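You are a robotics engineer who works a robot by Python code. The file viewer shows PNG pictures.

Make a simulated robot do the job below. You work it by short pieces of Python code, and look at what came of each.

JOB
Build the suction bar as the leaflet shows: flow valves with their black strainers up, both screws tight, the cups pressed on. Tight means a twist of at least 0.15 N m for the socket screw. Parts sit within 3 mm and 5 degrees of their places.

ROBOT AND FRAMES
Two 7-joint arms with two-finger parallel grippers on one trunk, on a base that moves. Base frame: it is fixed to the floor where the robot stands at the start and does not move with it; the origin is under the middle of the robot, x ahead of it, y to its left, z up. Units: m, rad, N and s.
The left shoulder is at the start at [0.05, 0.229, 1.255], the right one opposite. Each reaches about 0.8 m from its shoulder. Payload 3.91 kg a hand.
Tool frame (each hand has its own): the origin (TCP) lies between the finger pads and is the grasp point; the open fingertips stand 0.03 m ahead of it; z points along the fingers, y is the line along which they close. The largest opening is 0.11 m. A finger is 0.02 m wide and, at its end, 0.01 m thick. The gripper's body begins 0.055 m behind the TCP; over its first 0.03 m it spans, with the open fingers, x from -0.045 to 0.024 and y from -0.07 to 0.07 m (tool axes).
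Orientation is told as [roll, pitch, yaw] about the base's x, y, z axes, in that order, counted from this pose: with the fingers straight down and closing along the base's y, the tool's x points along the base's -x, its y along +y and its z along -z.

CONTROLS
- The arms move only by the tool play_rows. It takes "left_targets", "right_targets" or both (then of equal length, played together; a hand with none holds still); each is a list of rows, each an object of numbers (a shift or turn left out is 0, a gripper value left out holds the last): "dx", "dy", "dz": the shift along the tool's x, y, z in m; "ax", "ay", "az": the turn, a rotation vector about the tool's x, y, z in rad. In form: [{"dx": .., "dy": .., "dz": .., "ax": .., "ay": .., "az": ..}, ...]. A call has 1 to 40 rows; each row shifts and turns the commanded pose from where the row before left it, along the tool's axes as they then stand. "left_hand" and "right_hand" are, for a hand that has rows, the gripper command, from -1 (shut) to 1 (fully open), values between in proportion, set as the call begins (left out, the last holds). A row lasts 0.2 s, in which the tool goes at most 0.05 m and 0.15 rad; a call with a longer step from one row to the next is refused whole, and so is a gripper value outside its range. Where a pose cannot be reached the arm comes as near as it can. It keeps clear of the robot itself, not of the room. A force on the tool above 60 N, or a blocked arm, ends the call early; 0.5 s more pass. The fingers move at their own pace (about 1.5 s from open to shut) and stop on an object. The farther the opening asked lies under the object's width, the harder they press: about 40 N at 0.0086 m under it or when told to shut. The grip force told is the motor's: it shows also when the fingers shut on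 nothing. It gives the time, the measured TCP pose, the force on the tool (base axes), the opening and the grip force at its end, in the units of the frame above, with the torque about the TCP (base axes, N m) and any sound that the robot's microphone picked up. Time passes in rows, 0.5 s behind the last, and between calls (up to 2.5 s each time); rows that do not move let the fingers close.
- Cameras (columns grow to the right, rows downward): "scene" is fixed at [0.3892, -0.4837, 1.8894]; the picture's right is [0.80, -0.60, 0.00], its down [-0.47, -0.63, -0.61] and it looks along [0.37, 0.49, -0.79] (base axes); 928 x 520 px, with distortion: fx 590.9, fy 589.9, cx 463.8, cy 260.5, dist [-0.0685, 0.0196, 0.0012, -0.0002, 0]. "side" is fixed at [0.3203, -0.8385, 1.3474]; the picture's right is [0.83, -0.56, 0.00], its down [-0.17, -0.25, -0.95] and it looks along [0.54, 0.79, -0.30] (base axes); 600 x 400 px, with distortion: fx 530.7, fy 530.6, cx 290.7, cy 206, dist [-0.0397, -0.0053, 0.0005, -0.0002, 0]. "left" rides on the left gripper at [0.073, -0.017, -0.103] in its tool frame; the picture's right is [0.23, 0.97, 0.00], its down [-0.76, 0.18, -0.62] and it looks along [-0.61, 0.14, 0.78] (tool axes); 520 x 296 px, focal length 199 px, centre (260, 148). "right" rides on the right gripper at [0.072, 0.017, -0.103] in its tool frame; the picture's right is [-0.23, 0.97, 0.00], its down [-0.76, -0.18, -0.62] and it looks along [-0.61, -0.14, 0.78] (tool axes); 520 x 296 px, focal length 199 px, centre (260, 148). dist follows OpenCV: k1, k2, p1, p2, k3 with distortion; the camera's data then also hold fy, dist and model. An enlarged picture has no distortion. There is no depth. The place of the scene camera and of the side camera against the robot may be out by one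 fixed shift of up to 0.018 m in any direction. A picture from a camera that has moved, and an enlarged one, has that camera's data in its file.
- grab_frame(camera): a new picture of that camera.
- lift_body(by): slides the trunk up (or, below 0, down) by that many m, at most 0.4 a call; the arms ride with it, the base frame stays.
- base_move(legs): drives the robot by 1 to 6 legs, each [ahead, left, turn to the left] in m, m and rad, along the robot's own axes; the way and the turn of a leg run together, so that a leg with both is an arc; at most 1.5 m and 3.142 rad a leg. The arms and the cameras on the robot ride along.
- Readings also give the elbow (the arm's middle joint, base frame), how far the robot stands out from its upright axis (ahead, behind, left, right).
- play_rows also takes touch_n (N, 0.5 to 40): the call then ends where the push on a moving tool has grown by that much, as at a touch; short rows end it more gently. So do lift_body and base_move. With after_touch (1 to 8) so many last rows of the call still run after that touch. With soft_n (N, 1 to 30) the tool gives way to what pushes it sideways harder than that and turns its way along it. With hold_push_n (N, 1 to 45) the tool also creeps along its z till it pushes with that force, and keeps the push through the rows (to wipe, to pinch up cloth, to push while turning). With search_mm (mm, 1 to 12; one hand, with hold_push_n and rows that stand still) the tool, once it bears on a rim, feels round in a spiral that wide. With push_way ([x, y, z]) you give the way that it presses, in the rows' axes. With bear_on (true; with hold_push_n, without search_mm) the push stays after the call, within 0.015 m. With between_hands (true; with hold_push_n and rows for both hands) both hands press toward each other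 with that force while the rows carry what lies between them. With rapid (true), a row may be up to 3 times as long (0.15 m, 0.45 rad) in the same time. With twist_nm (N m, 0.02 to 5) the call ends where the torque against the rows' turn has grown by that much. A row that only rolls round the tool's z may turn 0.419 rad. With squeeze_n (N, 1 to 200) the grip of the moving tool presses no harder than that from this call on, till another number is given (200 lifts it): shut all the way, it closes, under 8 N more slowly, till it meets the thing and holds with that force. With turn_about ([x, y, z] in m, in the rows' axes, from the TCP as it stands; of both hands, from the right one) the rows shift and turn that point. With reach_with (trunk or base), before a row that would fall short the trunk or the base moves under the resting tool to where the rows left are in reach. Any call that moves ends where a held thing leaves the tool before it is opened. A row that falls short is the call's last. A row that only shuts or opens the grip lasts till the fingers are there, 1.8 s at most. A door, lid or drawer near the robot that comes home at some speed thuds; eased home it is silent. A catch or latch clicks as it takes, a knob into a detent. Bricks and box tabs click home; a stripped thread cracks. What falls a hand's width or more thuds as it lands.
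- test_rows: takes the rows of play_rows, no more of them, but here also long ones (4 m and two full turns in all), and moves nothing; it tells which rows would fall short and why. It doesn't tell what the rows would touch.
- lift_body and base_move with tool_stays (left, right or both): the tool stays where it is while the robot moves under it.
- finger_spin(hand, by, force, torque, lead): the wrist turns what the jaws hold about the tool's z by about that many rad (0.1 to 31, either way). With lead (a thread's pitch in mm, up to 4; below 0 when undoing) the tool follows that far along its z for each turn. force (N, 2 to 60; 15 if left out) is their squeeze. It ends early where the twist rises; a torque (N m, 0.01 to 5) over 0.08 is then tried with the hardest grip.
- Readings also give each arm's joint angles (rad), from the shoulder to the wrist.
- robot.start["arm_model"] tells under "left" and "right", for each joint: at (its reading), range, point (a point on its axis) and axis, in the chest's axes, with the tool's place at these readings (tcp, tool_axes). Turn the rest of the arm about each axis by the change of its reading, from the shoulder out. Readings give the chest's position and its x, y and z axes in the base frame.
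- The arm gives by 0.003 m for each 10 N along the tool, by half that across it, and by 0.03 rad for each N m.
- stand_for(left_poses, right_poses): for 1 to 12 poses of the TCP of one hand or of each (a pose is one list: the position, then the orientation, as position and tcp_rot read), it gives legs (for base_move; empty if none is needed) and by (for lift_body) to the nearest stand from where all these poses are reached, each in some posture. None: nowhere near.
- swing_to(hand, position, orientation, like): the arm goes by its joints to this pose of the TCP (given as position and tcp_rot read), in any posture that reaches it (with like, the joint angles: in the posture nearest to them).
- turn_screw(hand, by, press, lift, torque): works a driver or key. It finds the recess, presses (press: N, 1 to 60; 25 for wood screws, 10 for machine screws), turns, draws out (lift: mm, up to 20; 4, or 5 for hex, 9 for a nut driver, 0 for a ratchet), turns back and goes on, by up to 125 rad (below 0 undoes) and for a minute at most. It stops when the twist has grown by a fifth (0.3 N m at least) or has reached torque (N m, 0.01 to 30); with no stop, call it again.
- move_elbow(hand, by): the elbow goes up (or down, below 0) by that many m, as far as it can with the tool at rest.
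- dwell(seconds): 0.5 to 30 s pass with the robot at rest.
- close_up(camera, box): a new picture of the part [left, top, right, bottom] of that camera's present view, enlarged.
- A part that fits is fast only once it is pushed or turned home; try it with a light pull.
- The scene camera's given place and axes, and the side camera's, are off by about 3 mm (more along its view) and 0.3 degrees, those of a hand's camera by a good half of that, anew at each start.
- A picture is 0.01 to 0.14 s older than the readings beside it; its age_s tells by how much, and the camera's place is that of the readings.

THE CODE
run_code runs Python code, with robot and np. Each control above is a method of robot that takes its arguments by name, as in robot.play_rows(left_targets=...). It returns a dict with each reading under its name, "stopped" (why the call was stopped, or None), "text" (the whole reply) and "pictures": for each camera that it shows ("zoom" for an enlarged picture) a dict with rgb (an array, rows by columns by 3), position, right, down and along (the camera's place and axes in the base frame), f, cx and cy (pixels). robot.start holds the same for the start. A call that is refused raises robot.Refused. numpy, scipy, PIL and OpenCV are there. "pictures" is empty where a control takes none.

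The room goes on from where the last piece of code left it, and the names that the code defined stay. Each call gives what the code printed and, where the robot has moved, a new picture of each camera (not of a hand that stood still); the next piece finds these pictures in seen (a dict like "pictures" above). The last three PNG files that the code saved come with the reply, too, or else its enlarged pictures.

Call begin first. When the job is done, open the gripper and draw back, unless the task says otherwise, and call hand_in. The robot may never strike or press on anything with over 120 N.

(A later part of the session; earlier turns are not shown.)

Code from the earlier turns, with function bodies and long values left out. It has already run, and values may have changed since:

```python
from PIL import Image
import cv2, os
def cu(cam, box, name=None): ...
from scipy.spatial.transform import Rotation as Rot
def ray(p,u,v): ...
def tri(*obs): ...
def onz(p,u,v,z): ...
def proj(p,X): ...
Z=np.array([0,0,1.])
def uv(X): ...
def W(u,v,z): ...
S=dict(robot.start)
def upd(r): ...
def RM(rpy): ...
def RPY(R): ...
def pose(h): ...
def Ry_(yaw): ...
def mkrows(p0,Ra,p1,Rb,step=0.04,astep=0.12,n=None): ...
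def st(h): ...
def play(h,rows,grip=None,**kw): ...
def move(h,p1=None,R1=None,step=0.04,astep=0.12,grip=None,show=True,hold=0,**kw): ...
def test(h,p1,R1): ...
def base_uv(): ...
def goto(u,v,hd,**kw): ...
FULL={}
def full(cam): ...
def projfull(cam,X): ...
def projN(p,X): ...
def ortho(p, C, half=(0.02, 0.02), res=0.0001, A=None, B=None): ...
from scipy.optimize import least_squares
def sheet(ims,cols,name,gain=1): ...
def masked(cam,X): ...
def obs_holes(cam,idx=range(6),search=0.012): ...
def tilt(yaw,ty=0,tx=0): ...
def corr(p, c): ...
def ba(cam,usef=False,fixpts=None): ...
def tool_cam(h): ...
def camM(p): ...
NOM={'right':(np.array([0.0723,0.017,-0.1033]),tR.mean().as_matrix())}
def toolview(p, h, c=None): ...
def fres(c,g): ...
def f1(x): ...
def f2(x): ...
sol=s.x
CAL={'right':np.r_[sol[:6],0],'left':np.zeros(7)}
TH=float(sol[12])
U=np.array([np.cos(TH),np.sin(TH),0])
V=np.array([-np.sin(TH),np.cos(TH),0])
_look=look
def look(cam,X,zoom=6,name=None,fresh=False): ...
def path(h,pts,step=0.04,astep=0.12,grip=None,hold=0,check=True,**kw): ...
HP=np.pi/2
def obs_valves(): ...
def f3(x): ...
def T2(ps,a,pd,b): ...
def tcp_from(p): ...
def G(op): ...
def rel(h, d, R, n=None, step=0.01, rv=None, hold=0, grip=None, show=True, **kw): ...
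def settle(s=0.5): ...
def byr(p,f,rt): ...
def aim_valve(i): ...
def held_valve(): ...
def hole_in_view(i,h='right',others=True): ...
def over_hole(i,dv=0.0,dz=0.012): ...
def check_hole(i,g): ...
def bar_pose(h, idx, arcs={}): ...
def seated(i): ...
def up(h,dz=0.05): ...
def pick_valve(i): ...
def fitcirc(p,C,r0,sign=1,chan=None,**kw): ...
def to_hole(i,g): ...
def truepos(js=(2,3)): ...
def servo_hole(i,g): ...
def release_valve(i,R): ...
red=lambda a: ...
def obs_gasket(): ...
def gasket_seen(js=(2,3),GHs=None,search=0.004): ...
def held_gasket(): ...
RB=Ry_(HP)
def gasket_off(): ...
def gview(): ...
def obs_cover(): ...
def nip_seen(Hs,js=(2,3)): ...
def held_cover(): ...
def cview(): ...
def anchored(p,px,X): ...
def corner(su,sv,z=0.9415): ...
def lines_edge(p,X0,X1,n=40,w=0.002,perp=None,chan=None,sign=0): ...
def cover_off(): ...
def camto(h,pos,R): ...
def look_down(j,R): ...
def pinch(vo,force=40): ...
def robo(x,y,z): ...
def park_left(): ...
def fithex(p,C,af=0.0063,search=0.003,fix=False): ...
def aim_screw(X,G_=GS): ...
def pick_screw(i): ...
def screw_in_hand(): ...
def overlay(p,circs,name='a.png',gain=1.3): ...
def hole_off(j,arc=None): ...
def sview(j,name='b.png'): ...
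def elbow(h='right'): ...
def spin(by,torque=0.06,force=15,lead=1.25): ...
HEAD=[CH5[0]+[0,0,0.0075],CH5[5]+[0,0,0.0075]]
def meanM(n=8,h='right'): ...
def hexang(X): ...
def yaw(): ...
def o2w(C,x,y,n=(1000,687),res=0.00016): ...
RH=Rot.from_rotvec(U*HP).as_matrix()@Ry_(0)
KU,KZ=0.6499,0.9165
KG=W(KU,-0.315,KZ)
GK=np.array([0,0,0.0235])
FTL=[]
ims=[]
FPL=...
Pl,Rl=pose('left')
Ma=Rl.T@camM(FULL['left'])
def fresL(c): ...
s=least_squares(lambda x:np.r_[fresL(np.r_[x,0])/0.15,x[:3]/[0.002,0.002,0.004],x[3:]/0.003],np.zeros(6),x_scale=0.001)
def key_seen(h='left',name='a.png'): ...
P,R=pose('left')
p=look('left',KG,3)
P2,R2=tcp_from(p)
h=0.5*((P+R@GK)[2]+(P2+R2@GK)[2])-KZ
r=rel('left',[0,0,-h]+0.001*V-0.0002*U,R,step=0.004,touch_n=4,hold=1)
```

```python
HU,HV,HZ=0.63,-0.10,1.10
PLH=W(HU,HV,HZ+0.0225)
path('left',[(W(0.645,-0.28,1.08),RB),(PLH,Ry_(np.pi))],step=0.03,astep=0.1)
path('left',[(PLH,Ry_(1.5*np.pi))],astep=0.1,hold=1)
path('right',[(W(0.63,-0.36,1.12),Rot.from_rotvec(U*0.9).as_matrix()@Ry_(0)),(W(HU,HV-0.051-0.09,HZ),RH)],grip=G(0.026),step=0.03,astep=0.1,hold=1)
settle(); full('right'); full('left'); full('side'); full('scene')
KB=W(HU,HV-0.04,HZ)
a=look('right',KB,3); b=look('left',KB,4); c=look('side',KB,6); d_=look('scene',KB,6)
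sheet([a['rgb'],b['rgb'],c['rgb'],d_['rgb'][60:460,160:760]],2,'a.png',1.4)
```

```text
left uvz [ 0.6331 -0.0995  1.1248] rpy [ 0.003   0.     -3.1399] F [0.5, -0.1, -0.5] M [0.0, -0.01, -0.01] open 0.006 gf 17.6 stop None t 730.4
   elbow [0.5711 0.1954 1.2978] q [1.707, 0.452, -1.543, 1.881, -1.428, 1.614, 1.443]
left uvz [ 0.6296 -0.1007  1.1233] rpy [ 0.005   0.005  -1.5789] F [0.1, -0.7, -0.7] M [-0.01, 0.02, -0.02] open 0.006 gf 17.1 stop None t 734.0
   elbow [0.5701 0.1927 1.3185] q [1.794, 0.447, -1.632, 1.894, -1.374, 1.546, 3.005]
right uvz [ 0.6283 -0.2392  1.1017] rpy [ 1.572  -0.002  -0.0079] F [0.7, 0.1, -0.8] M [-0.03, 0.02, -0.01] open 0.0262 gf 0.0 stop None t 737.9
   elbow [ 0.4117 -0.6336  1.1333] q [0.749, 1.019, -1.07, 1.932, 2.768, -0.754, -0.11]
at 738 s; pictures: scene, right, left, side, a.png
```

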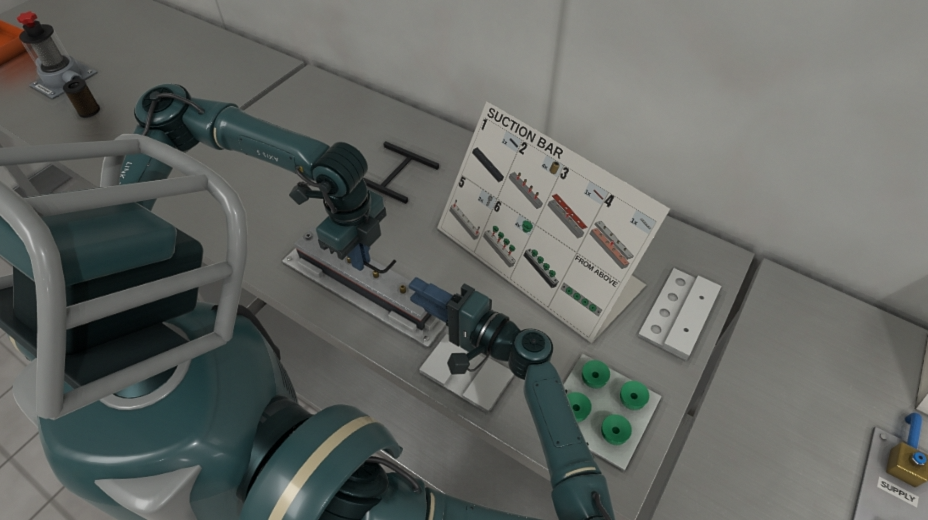

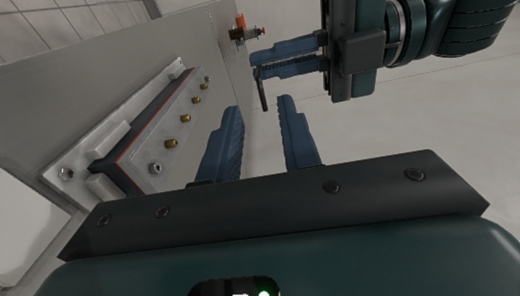

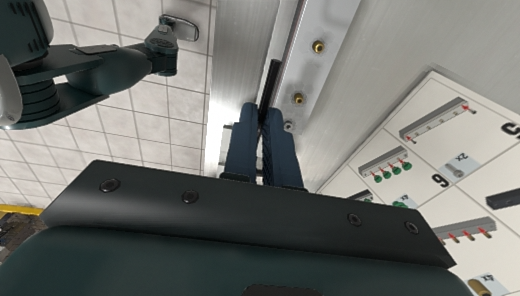

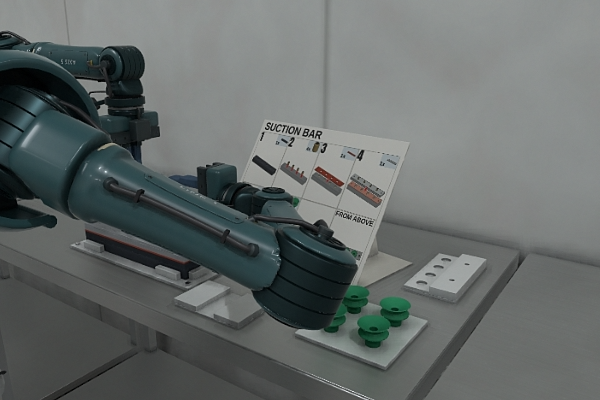

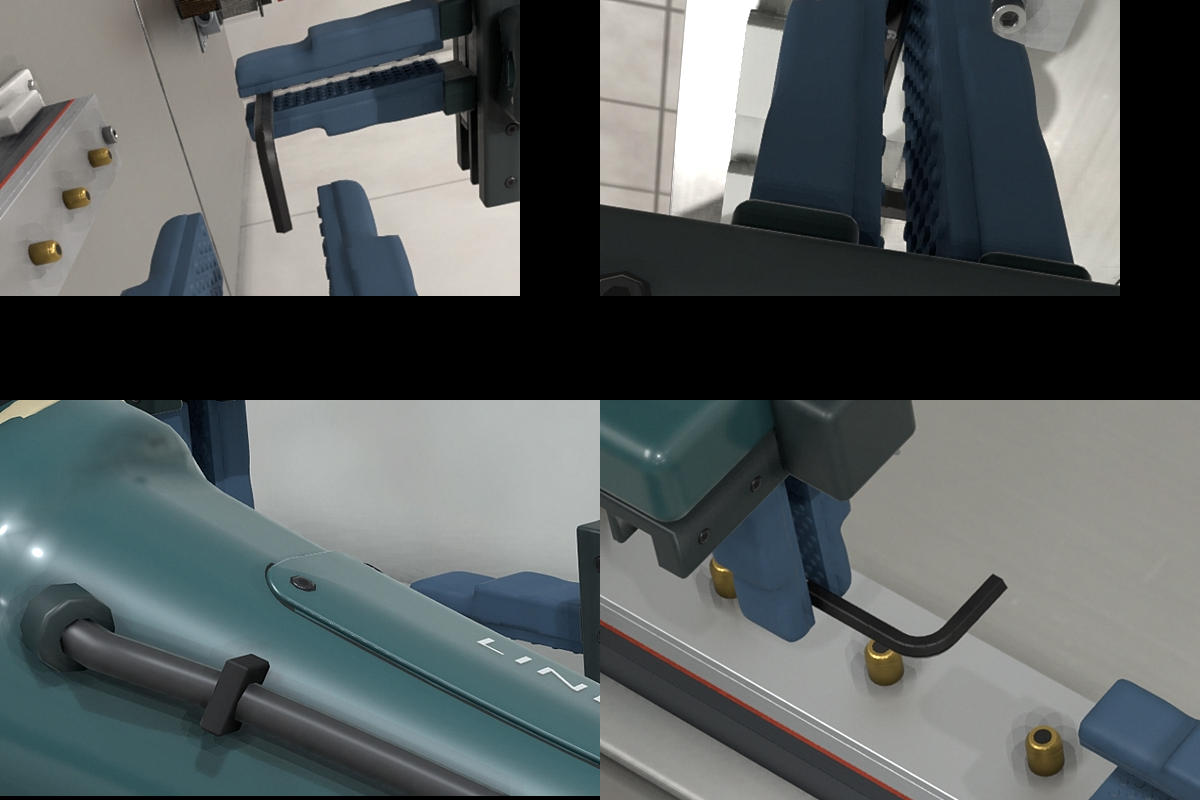

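```python
def key_pts(O,eL,eS):
    # O: where the two arms' axes cross; eL to the tip; eS to the short end
    rb=0.0095; pts=[O+eL*t for t in np.linspace(0.0922,rb,22)]+[O+rb*(eL+eS)-rb*(np.cos(a)*eS+np.sin(a)*eL) for a in np.linspace(0.3,1.3,4)]+[O+eS*t for t in np.linspace(rb,0.031,7)]
    return np.array(pts)
def draw_key(p,pts,k=2,gain=1.6):
    im=cv2.resize(np.clip(p['rgb']*gain,0,255).astype(np.uint8),None,fx=k,fy=k,interpolation=cv2.INTER_CUBIC)
    for X in pts: q=proj(p,X)*k; cv2.circle(im,(int(q[0]),int(q[1])),2,(255,60,60),-1)
    return im
def key_in_left():
    P,R=pose('left'); return P+R@np.array([-0.0495,0,0.0225]),R[:,0],R[:,1]
P,R=pose('right'); rel('right',0.046*V,R,step=0.01,hold=1,touch_n=4)
settle(); full('right'); full('scene'); O,eL,eS=key_in_left()
a=look('right',O+0.01*eL+0.005*eS,4); d_=look('scene',O,6); P,R=tcp_from(a); print('cross in right tool',R.T@(O-P),R.T@eL,R.T@eS)
pts=key_pts(O,eL,eS); Image.fromarray(draw_key(a,pts)).save('a.png'); Image.fromarray(draw_key(d_,pts)[200:800,500:1400]).save('b.png')
```

```text
right uvz [ 0.6275 -0.1924  1.1014] rpy [ 1.571  -0.003   0.0031] F [-0.1, 0.0, -0.4] M [0.01, -0.02, 0.03] open 0.0262 gf 0.0 stop None t 740.6
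cross in right tool [-0.0019 -0.0033  0.0432] [-0.0039  0.0033  1.    ] [-1.     -0.0016 -0.0038]
at 741 s; pictures: scene, right, side, a.png, b.png
```

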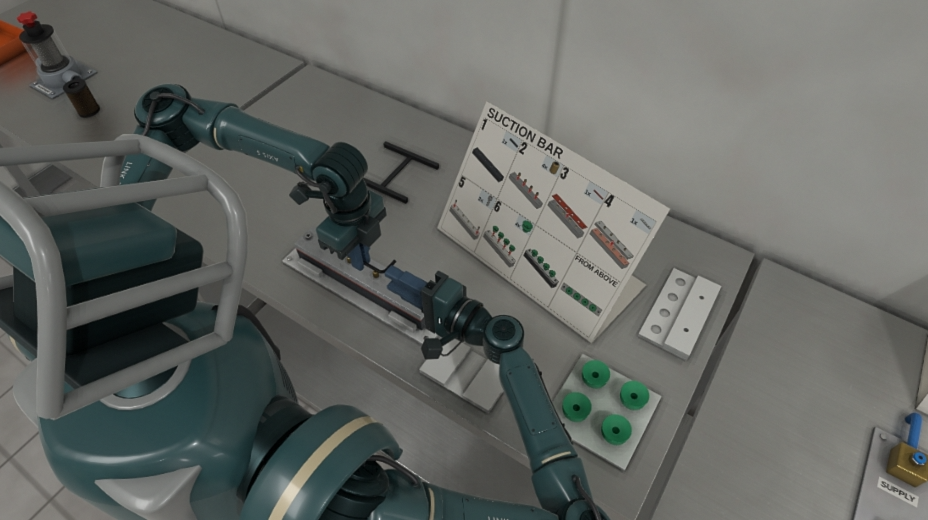

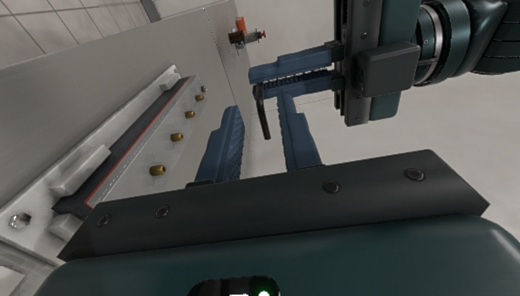

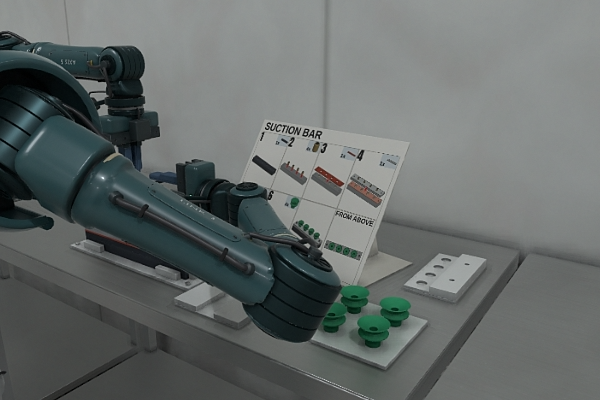

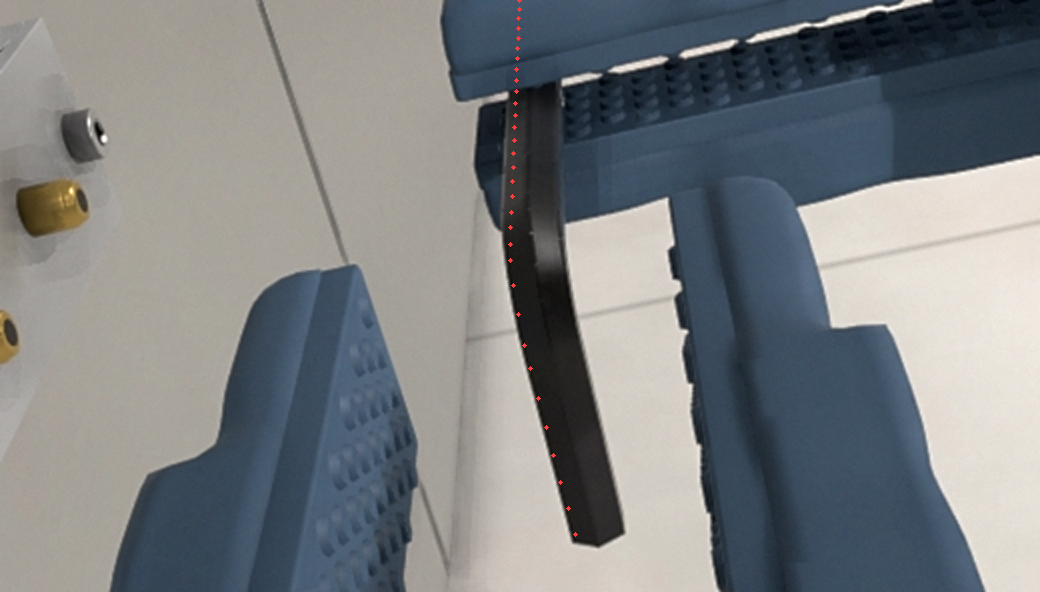

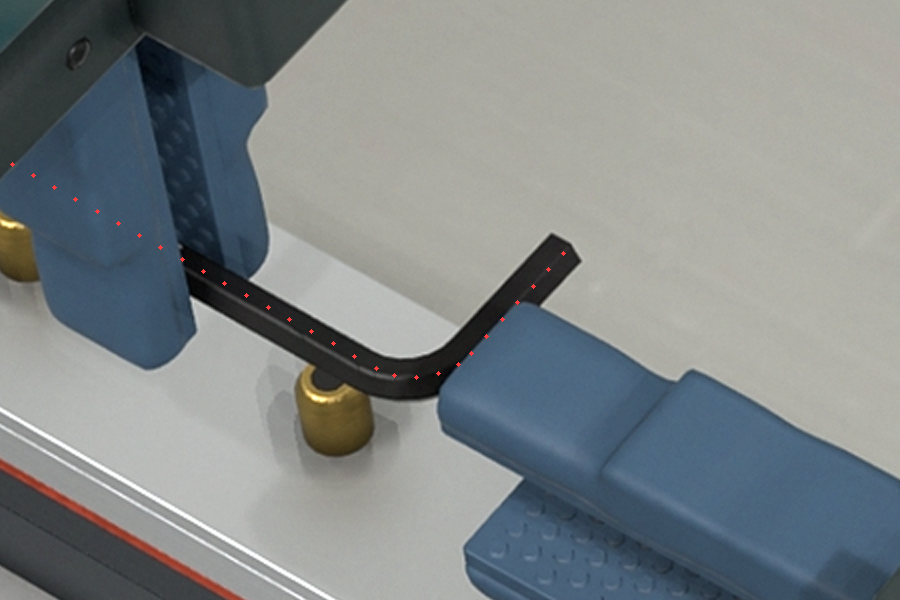

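```python
r=rel('right',0.0022*U+0.0405*V-0.0007*Z,R,step=0.005,hold=1,touch_n=3)
settle(); full('right'); full('scene'); O,eL,eS=key_in_left()
a=look('right',O+0.01*eL+0.005*eS,4); d_=look('scene',O,6); P,R=tcp_from(a); print('cross in right tool',R.T@(O-P),R.T@eL,R.T@eS)
pts=key_pts(P+R@np.array([0,0,0.002]),R[:,2],-R[:,0]); Image.fromarray(draw_key(a,pts)).save('a.png'); Image.fromarray(draw_key(d_,pts)[200:800,500:1400]).save('b.png')
```

```text
right uvz [ 0.631  -0.1535  1.1002] rpy [ 1.571  -0.003   0.0031] F [-0.5, -0.4, 0.9] M [0.0, 0.0, 0.02] open 0.0262 gf 0.1 stop None t 743.5
cross in right tool [ 0.002  -0.0009  0.0022] [-0.0027  0.0046  1.    ] [-1.     -0.0029 -0.0027]
at 744 s; pictures: scene, right, side, a.png, b.png
```

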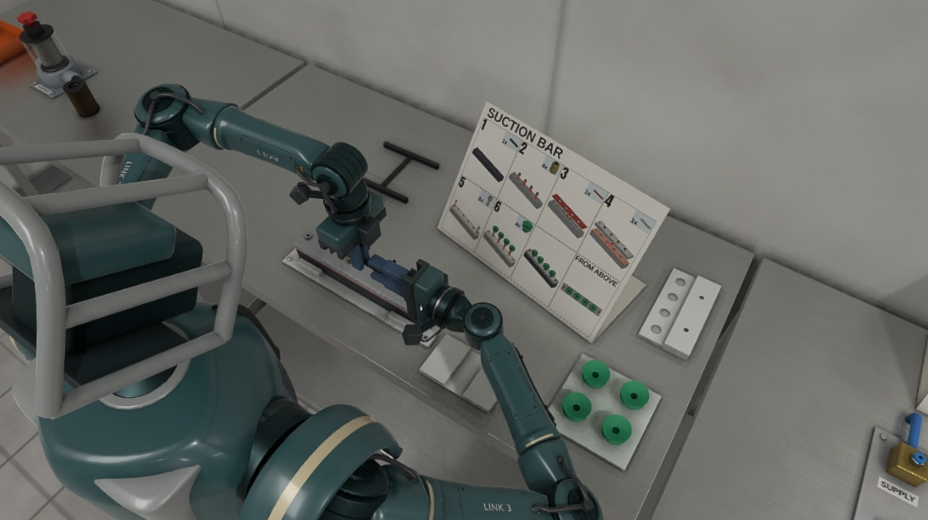

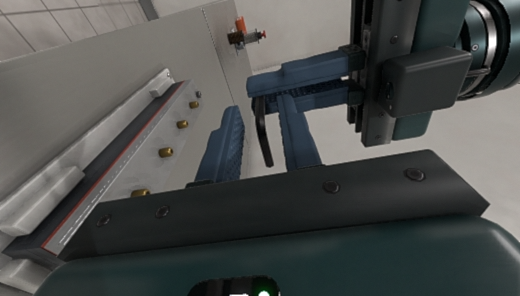

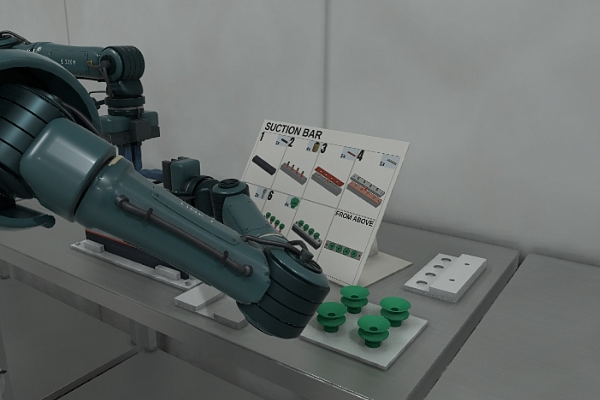

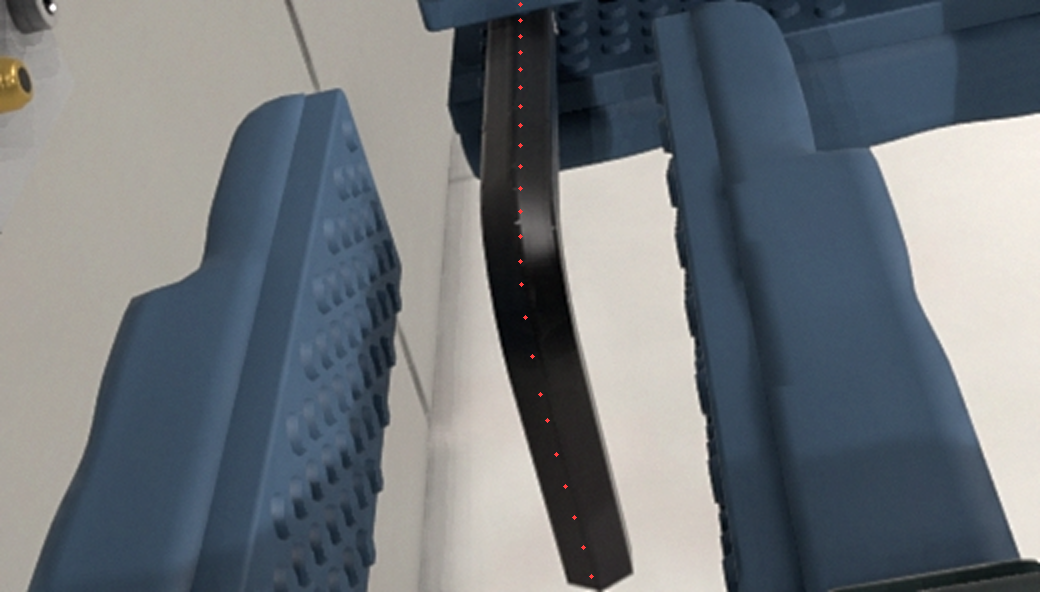

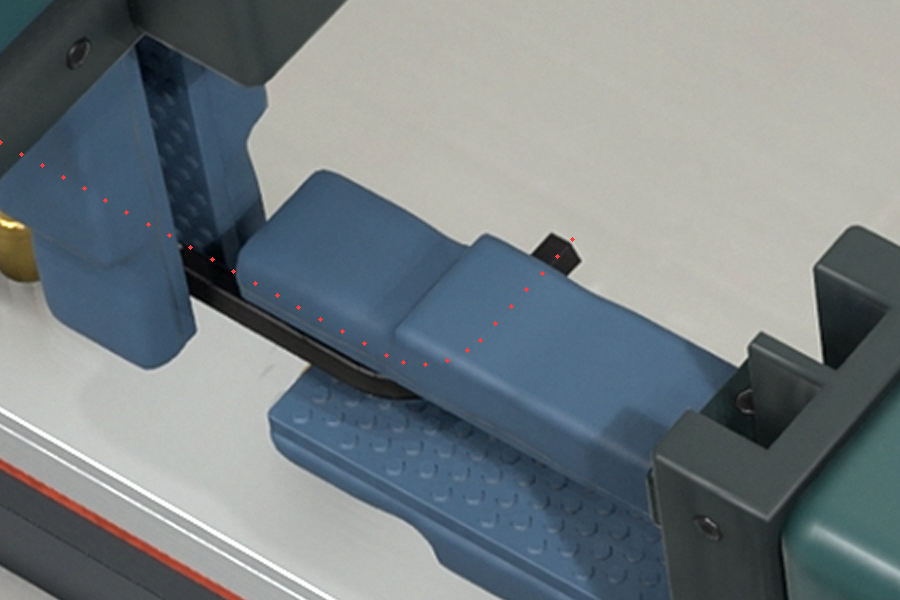

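```python
r=rel('right',-0.0025*U,R,hold=1)
play('right',[{}],grip=-1,squeeze_n=200); settle(); st('right'); st('left')
assert 0.003<S['right_opening']<0.008
HO=(pose('left'),pose('right'))
play('left',[{}],grip=G(0.03)); st('left'); st('right')
rel('left',[0,0,0.05],pose('left')[1],step=0.01,hold=0)
path('left',[(W(0.58,0.05,1.19),Ry_(np.pi))],step=0.03)
settle(); full('right'); full('scene'); P,R=pose('right')
a=look('right',P+R@np.array([-0.005,0,0.03]),2.5); d_=look('scene',P+R@np.array([0,0,0.03]),6); P,R=tcp_from(a)
pts=key_pts(P+R@np.array([0,0,0.002]),R[:,2],-R[:,0]); Image.fromarray(draw_key(a,pts)).save('a.png'); Image.fromarray(draw_key(d_,pts)[200:800,500:1400]).save('b.png')
```

```text
right uvz [ 0.6297 -0.1541  1.1006] rpy [ 1.571  -0.003   0.0031] F [-0.7, 0.4, 0.8] M [0.01, 0.02, 0.01] open 0.0262 gf 0.1 stop None t 744.4
right uvz [ 0.6298 -0.1541  1.1009] rpy [ 1.572  -0.004   0.0041] F [0.4, -1.0, 1.1] M [0.03, 0.04, 0.01] open 0.0057 gf 40.2 stop None t 745.7
left uvz [ 0.63   -0.1     1.1213] rpy [ 0.002   0.005  -1.5719] F [-0.3, -0.2, -2.8] M [0.03, 0.0, 0.04] open 0.006 gf 17.7 stop None t 745.7
left uvz [ 0.6301 -0.1001  1.1214] rpy [ 0.002   0.005  -1.5719] F [0.1, 0.5, -0.1] M [0.0, 0.0, 0.01] open 0.03 gf 0.1 stop None t 746.5
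right uvz [ 0.6298 -0.1541  1.1005] rpy [ 1.57   -0.002   0.0021] F [0.0, 0.0, -0.5] M [-0.05, 0.04, 0.0] open 0.0057 gf 40.1 stop None t 746.5
left uvz [ 0.6276 -0.1021  1.173 ] rpy [ 0.002   0.005  -1.5719] F [0.2, 1.3, -0.7] M [0.03, -0.01, -0.02] open 0.03 gf 0.1 stop None t 747.9
left uvz [0.581  0.0501 1.1905] rpy [0.008  0.005  3.1392] F [-0.5, 0.1, -0.6] M [0.02, 0.03, -0.01] open 0.03 gf 0.0 stop None t 751.2
   elbow [0.4754 0.323  1.2982] q [1.777, 0.969, -1.349, 2.178, -1.244, 1.812, 1.269]
at 752 s; pictures: scene, right, left, side, a.png, b.png
```

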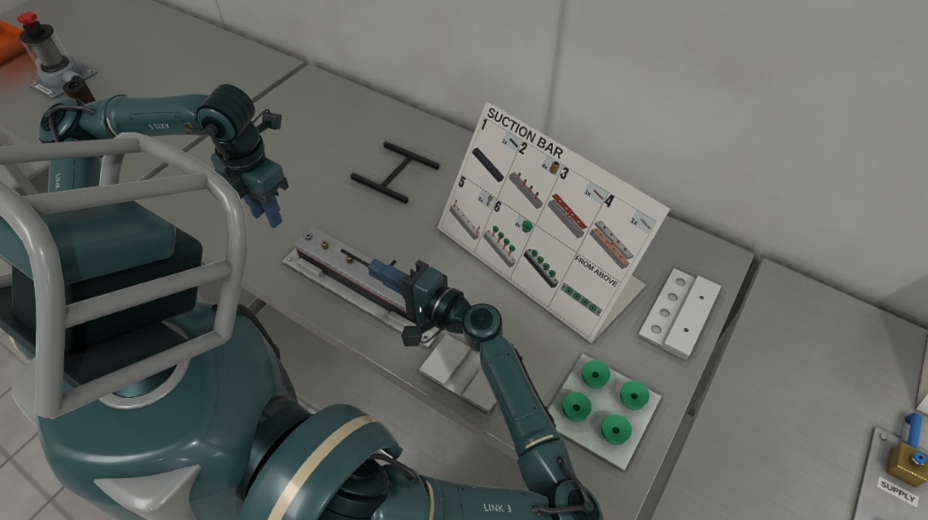

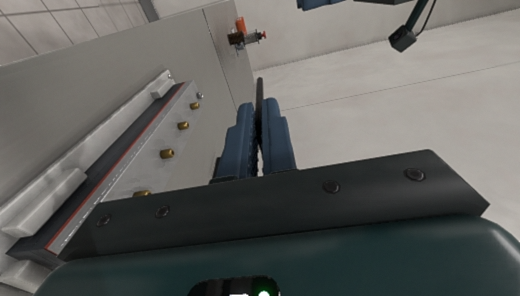

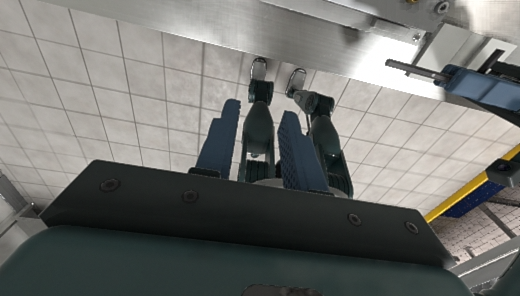

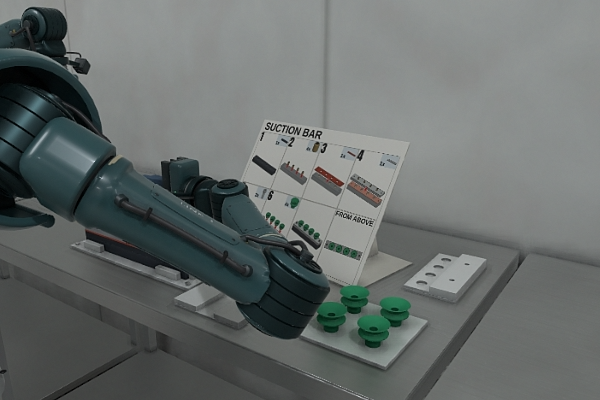

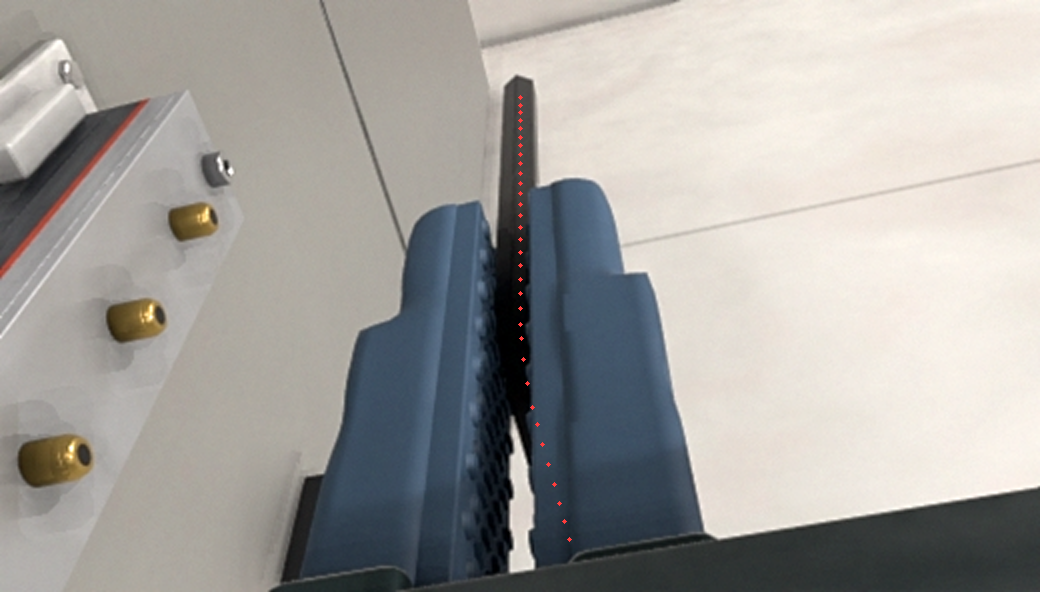

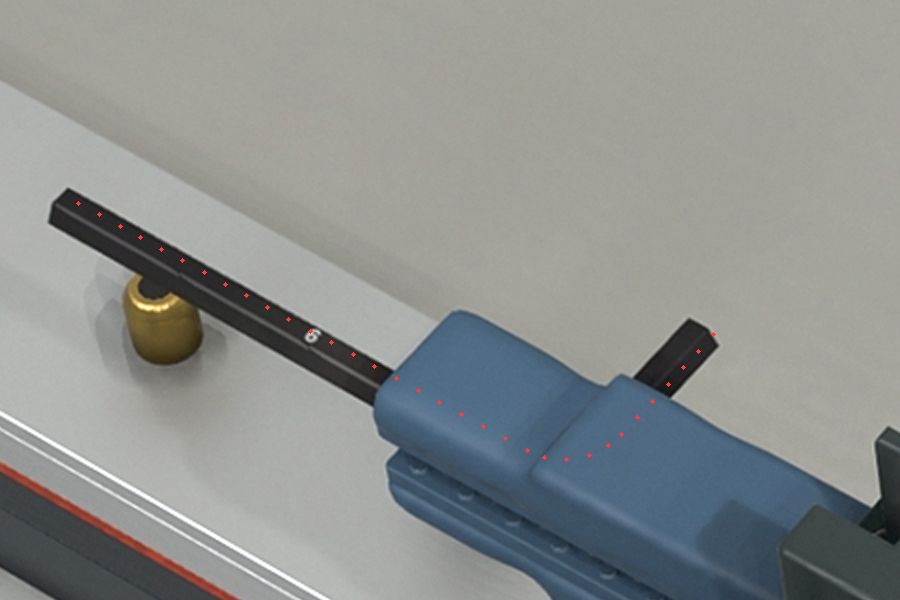

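```python
path('left',[(W(0.55,0.12,1.19),Ry_(0))],grip=1,astep=0.14)
path('right',[(W(0.63,-0.28,1.15),Rot.from_rotvec(U*0.8).as_matrix()@Ry_(0)),(W(0.62,-0.33,1.17),Ry_(0))],step=0.03,astep=0.1)
goto(0.235,0.15,np.radians(20)); st('right')
KT=np.array([0,0,0.0965])
path('right',[(HEAD[0]+[0,0,0.0965+0.05],Ry_(HP))],step=0.02,astep=0.12)
path('right',[(HEAD[0]+0.004*V+[0,0,0.0965+0.025],Ry_(HP))],step=0.008,hold=1)
def key_view(j):
    settle(); full('right'); P,R=pose('right'); p=look('right',HEAD[j]+[0,0,0.008],6); P,R=tcp_from(p)
    q=look('side',HEAD[j]+[0,0,0.005],6,fresh=True); c=proj(q,HEAD[j]+[0,0,0.005]); x0,y0=max(int(c[0])-75,0),max(int(c[1])-90,0)
    im2=cv2.resize(np.clip(q['rgb'][y0:y0+150,x0:x0+150]*1.6,0,255).astype(np.uint8),None,fx=4,fy=4,interpolation=cv2.INTER_CUBIC); Image.fromarray(im2).save('b.png')
    im=cv2.resize(np.clip(p['rgb']*1.4,0,255).astype(np.uint8),None,fx=2,fy=2,interpolation=cv2.INTER_CUBIC)
    for a in np.arange(6)*np.pi/3:
        w=proj(p,P+R@(KT+0.00346*np.array([np.cos(a),np.sin(a),0])))*2; cv2.circle(im,(int(w[0]),int(w[1])),2,(0,255,0),-1)
    Image.fromarray(im).save('a.png'); return p,q,(x0,y0),P,R
p,q,xy,P,R=key_view(0); f=fithex(p,HEAD[0]); print(uv(f['C']-HEAD[0])*1000,np.degrees(f['ang']),f['score'],'tip to head',uv(f['C']-(P+R@KT))*1000,xy)
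```

```text
left uvz [0.5508 0.1223 1.1875] rpy [-0.001   0.003  -0.0009] F [0.3, -0.2, 0.9] M [0.01, 0.01, -0.03] open 0.1098 gf 0.0 stop None t 756.6
   elbow [0.4139 0.3644 1.2598] q [1.553, 1.22, -1.065, 2.272, -1.239, 1.943, -2.021]
right uvz [ 0.6194 -0.3286  1.1702] rpy [ 0.002  -0.002  -0.0039] F [0.1, 0.3, -0.7] M [-0.01, 0.01, 0.02] open 0.0057 gf 39.6 stop None t 760.2
   elbow [ 0.5009 -0.5998  1.2969] q [1.723, 0.843, -1.408, 2.044, 1.789, -1.765, 1.225]
base [0.2346 0.155  0.3601] None [0.43, 0.295, 0.582, 0.51]
right uvz [0.6571 0.1245 1.17  ] rpy [ 0.008  -0.003   0.3671] F [-0.5, -0.4, 0.5] M [0.01, -0.01, -0.02] open 0.0057 gf 39.9 stop None t 764.8
right uvz [0.692  0.1144 1.1139] rpy [-0.004   0.003   1.5691] F [-0.6, -0.4, 0.4] M [-0.01, 0.01, -0.02] open 0.0057 gf 40.2 stop None t 767.3
   elbow [ 0.6435 -0.1812  1.2655] q [1.593, 0.878, -1.449, 1.988, 1.637, -1.696, -0.094]
right uvz [0.6886 0.1201 1.0888] rpy [-0.001  -0.003   1.5691] F [-0.2, -1.2, -1.0] M [-0.01, 0.01, -0.01] open 0.0057 gf 40.0 stop None t 768.5
   elbow [ 0.6449 -0.1751  1.2527] q [1.543, 0.869, -1.47, 1.995, 1.588, -1.648, -0.08]
[ 3.1594 -1.6056  0.    ] 32.124574757328865 2.4131344369436594 tip to head [  2.4858  -5.8687 -25.4772] (214, 133)
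at 769 s; pictures: scene, right, left, side, b.png, a.png
```

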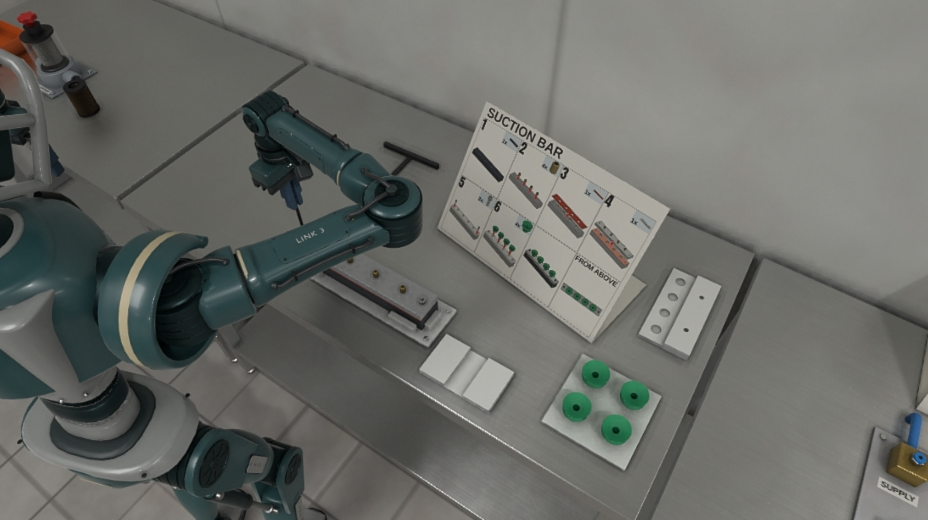

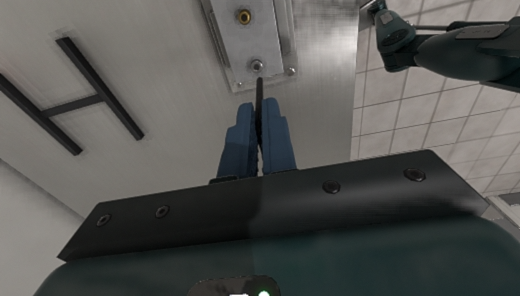

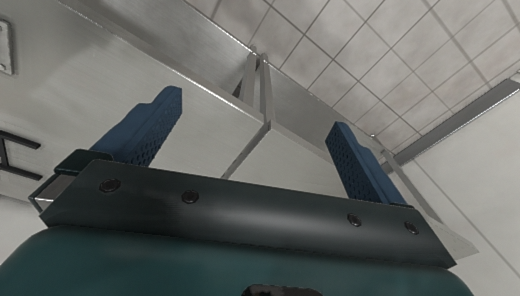

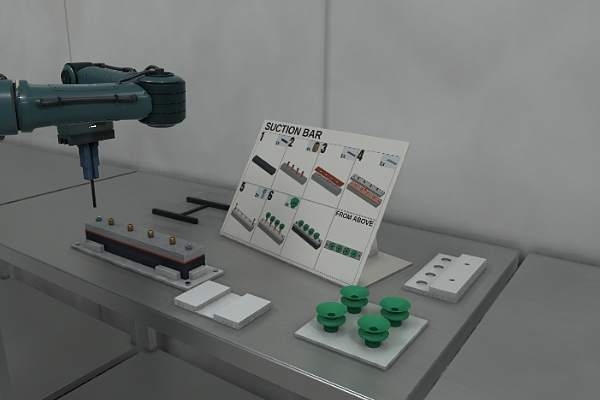

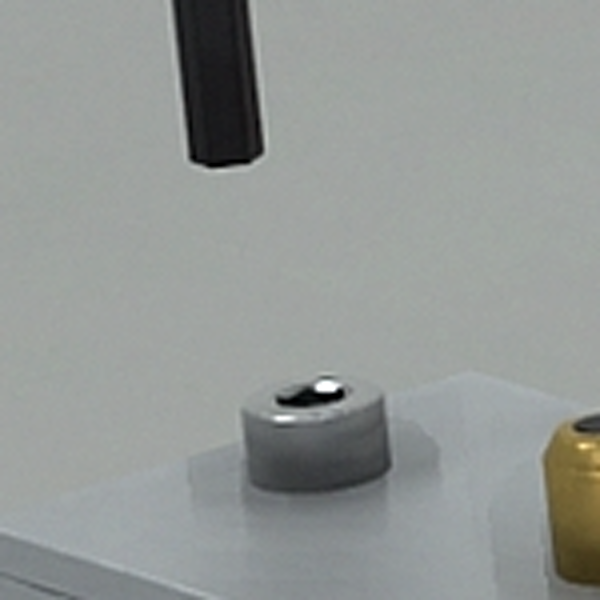

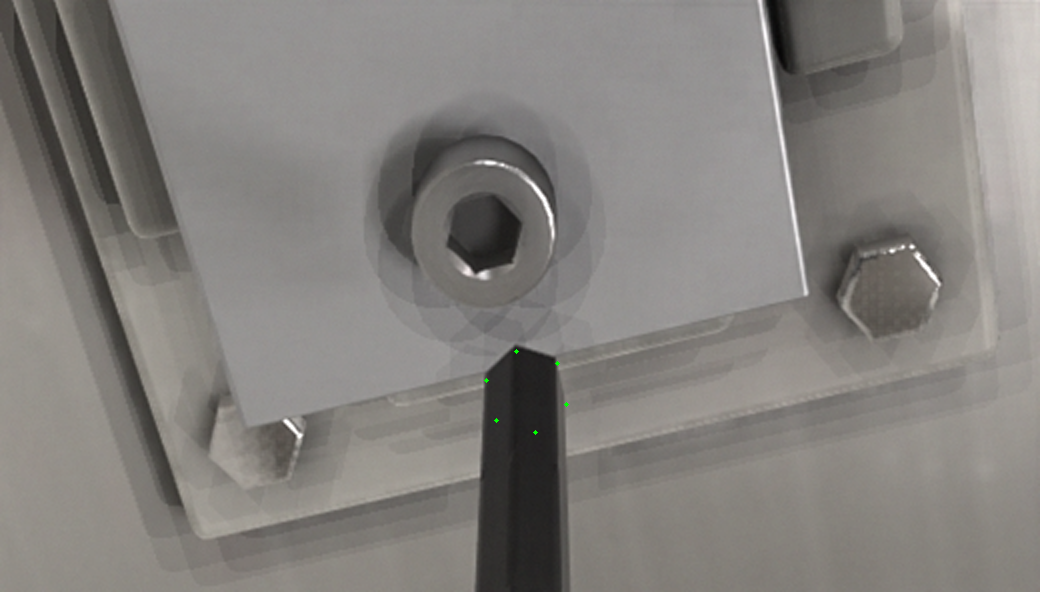

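```python
KT=np.array([0,0,0.0978])
d=f['C']-(P+R@KT); Rk=Ry_(np.radians(122.1)); rv=Rot.from_matrix(Rk@R.T).as_rotvec()
rel('right',(f['C']+[0,0,0.018]-Rk@KT)-P,R,rv=rv,hold=1)
def key_aim(j,h):
    p,q,xy,P,R=key_view(j); f=fithex(p,HEAD[j],search=0.004); d=f['C']-(P+R@KT); ya=np.degrees(RPY(R)[2]-TH)
    print('socket',uv(f['C']-HEAD[j])*1000,round(np.degrees(f['ang']),1),round(f['score'],2),'tip to head',uv(d)*1000,'yaw off',round((np.degrees(f['ang'])+30-ya+30)%60-30,1),RPY(R)[:2])
    return d+[0,0,h],R
d,R=key_aim(0,0.0055)
rel('right',d,R,step=0.003,hold=1,touch_n=3)
p,q,xy,P,R=key_view(0); st('right')
```

```text
right uvz [0.6915 0.1145 1.0826] rpy [ 0.     -0.002   2.1351] F [0.2, 0.1, -0.3] M [-0.01, 0.0, 0.01] open 0.0057 gf 39.7 stop None t 770.9
socket [ 1.156  -0.9783  0.    ] 27.4 1.69 tip to head [ -0.6858   0.2511 -17.489 ] yaw off -4.9 [ 0.0018 -0.0016]
right uvz [0.6921 0.1137 1.0693] rpy [ 0.     -0.002   2.1331] F [0.6, -0.4, 0.3] M [0.01, -0.01, 0.02] open 0.0057 gf 39.9 stop None t 772.8
right uvz [0.692  0.1136 1.0694] rpy [ 0.002  -0.002   2.1331] F [0.0, 0.2, -0.1] M [0.0, 0.03, 0.02] open 0.0057 gf 39.8 stop None t 773.3
at 773 s; pictures: scene, right, side, b.png, a.png
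```

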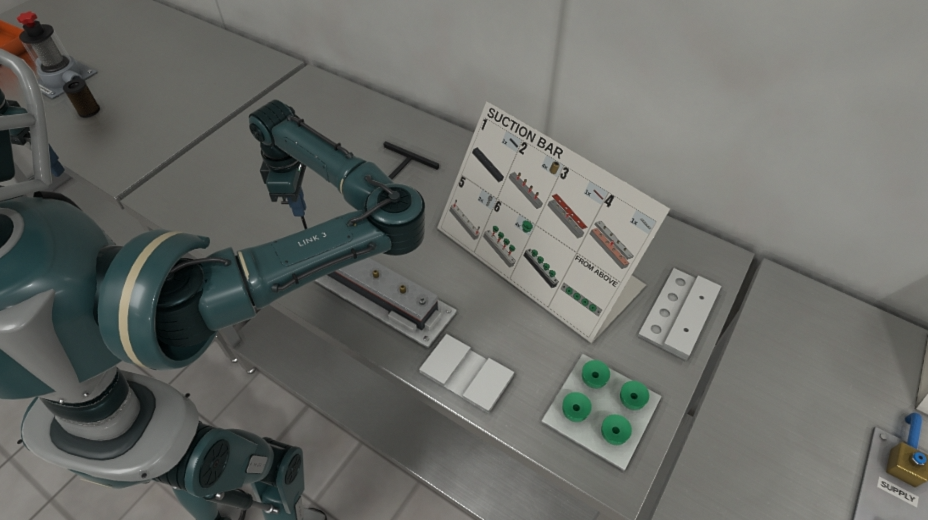

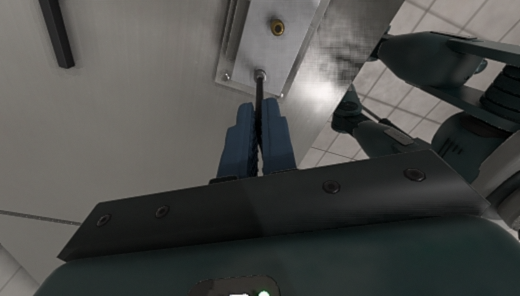

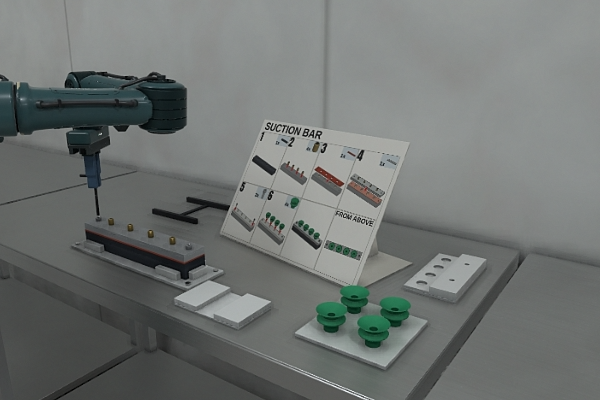

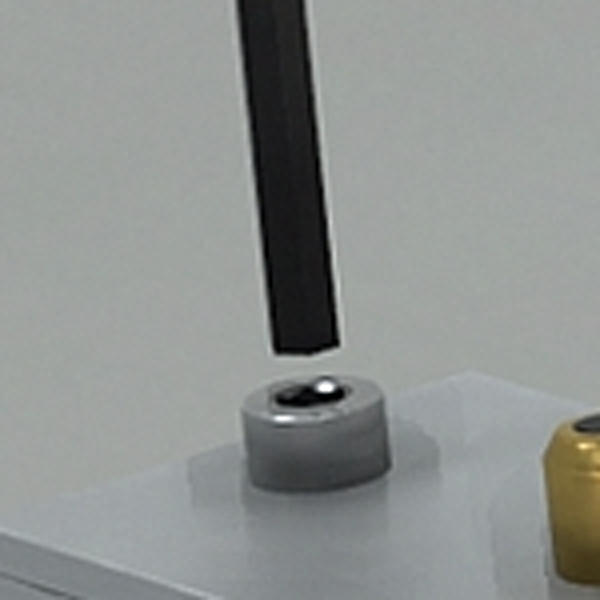

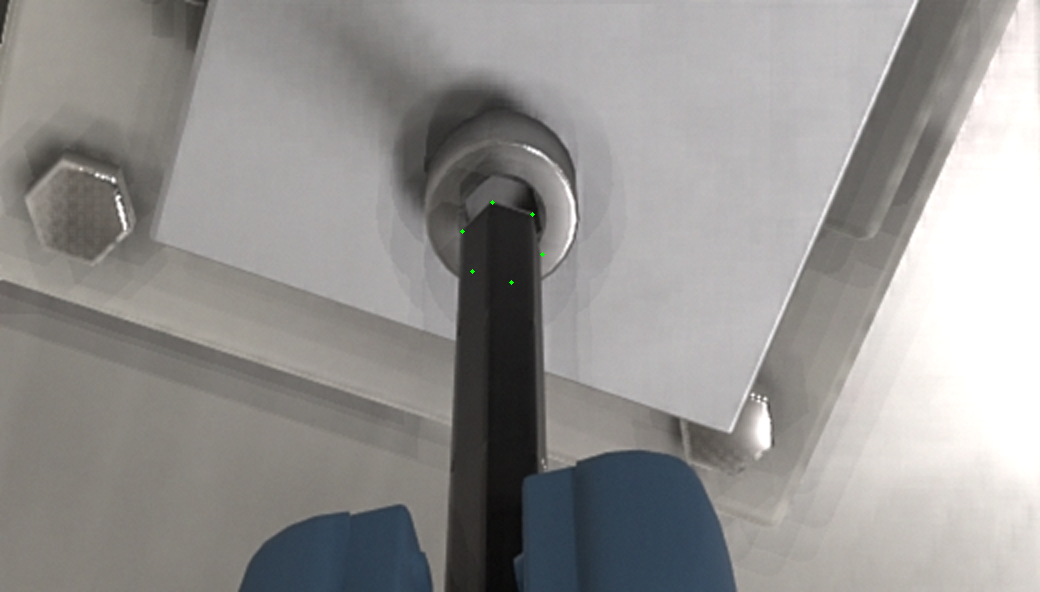

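```python
P,R=pose('right'); z0=P[2]
rel('right',0.0003*R[:,0],R,hold=1,show=False)
r=rel('right',[0,0,-0.013],R,step=0.0007,touch_n=6)
p,q,xy,P,R=key_view(0); st('right'); print('went down',(z0-pose('right')[0][2])*1000)
```

```text
right uvz [0.6919 0.1139 1.06  ] rpy [ 0.005  -0.001   2.1341] F [-0.1, -0.5, -0.8] M [0.0, 0.04, 0.01] open 0.0057 gf 40.0 stop stopped in row 19 (right hand): the force on the tool changed by as much as was asked; the commanded pose now lies on the row's line, as far along as the tool got t 778.1
right uvz [0.6921 0.1137 1.06  ] rpy [ 0.005  -0.004   2.1361] F [-1.6, 0.5, -0.1] M [0.09, 0.09, -0.02] open 0.0057 gf 40.1 stop None t 778.6
went down 9.399999999999853
at 779 s; pictures: scene, right, side, b.png, a.png
```

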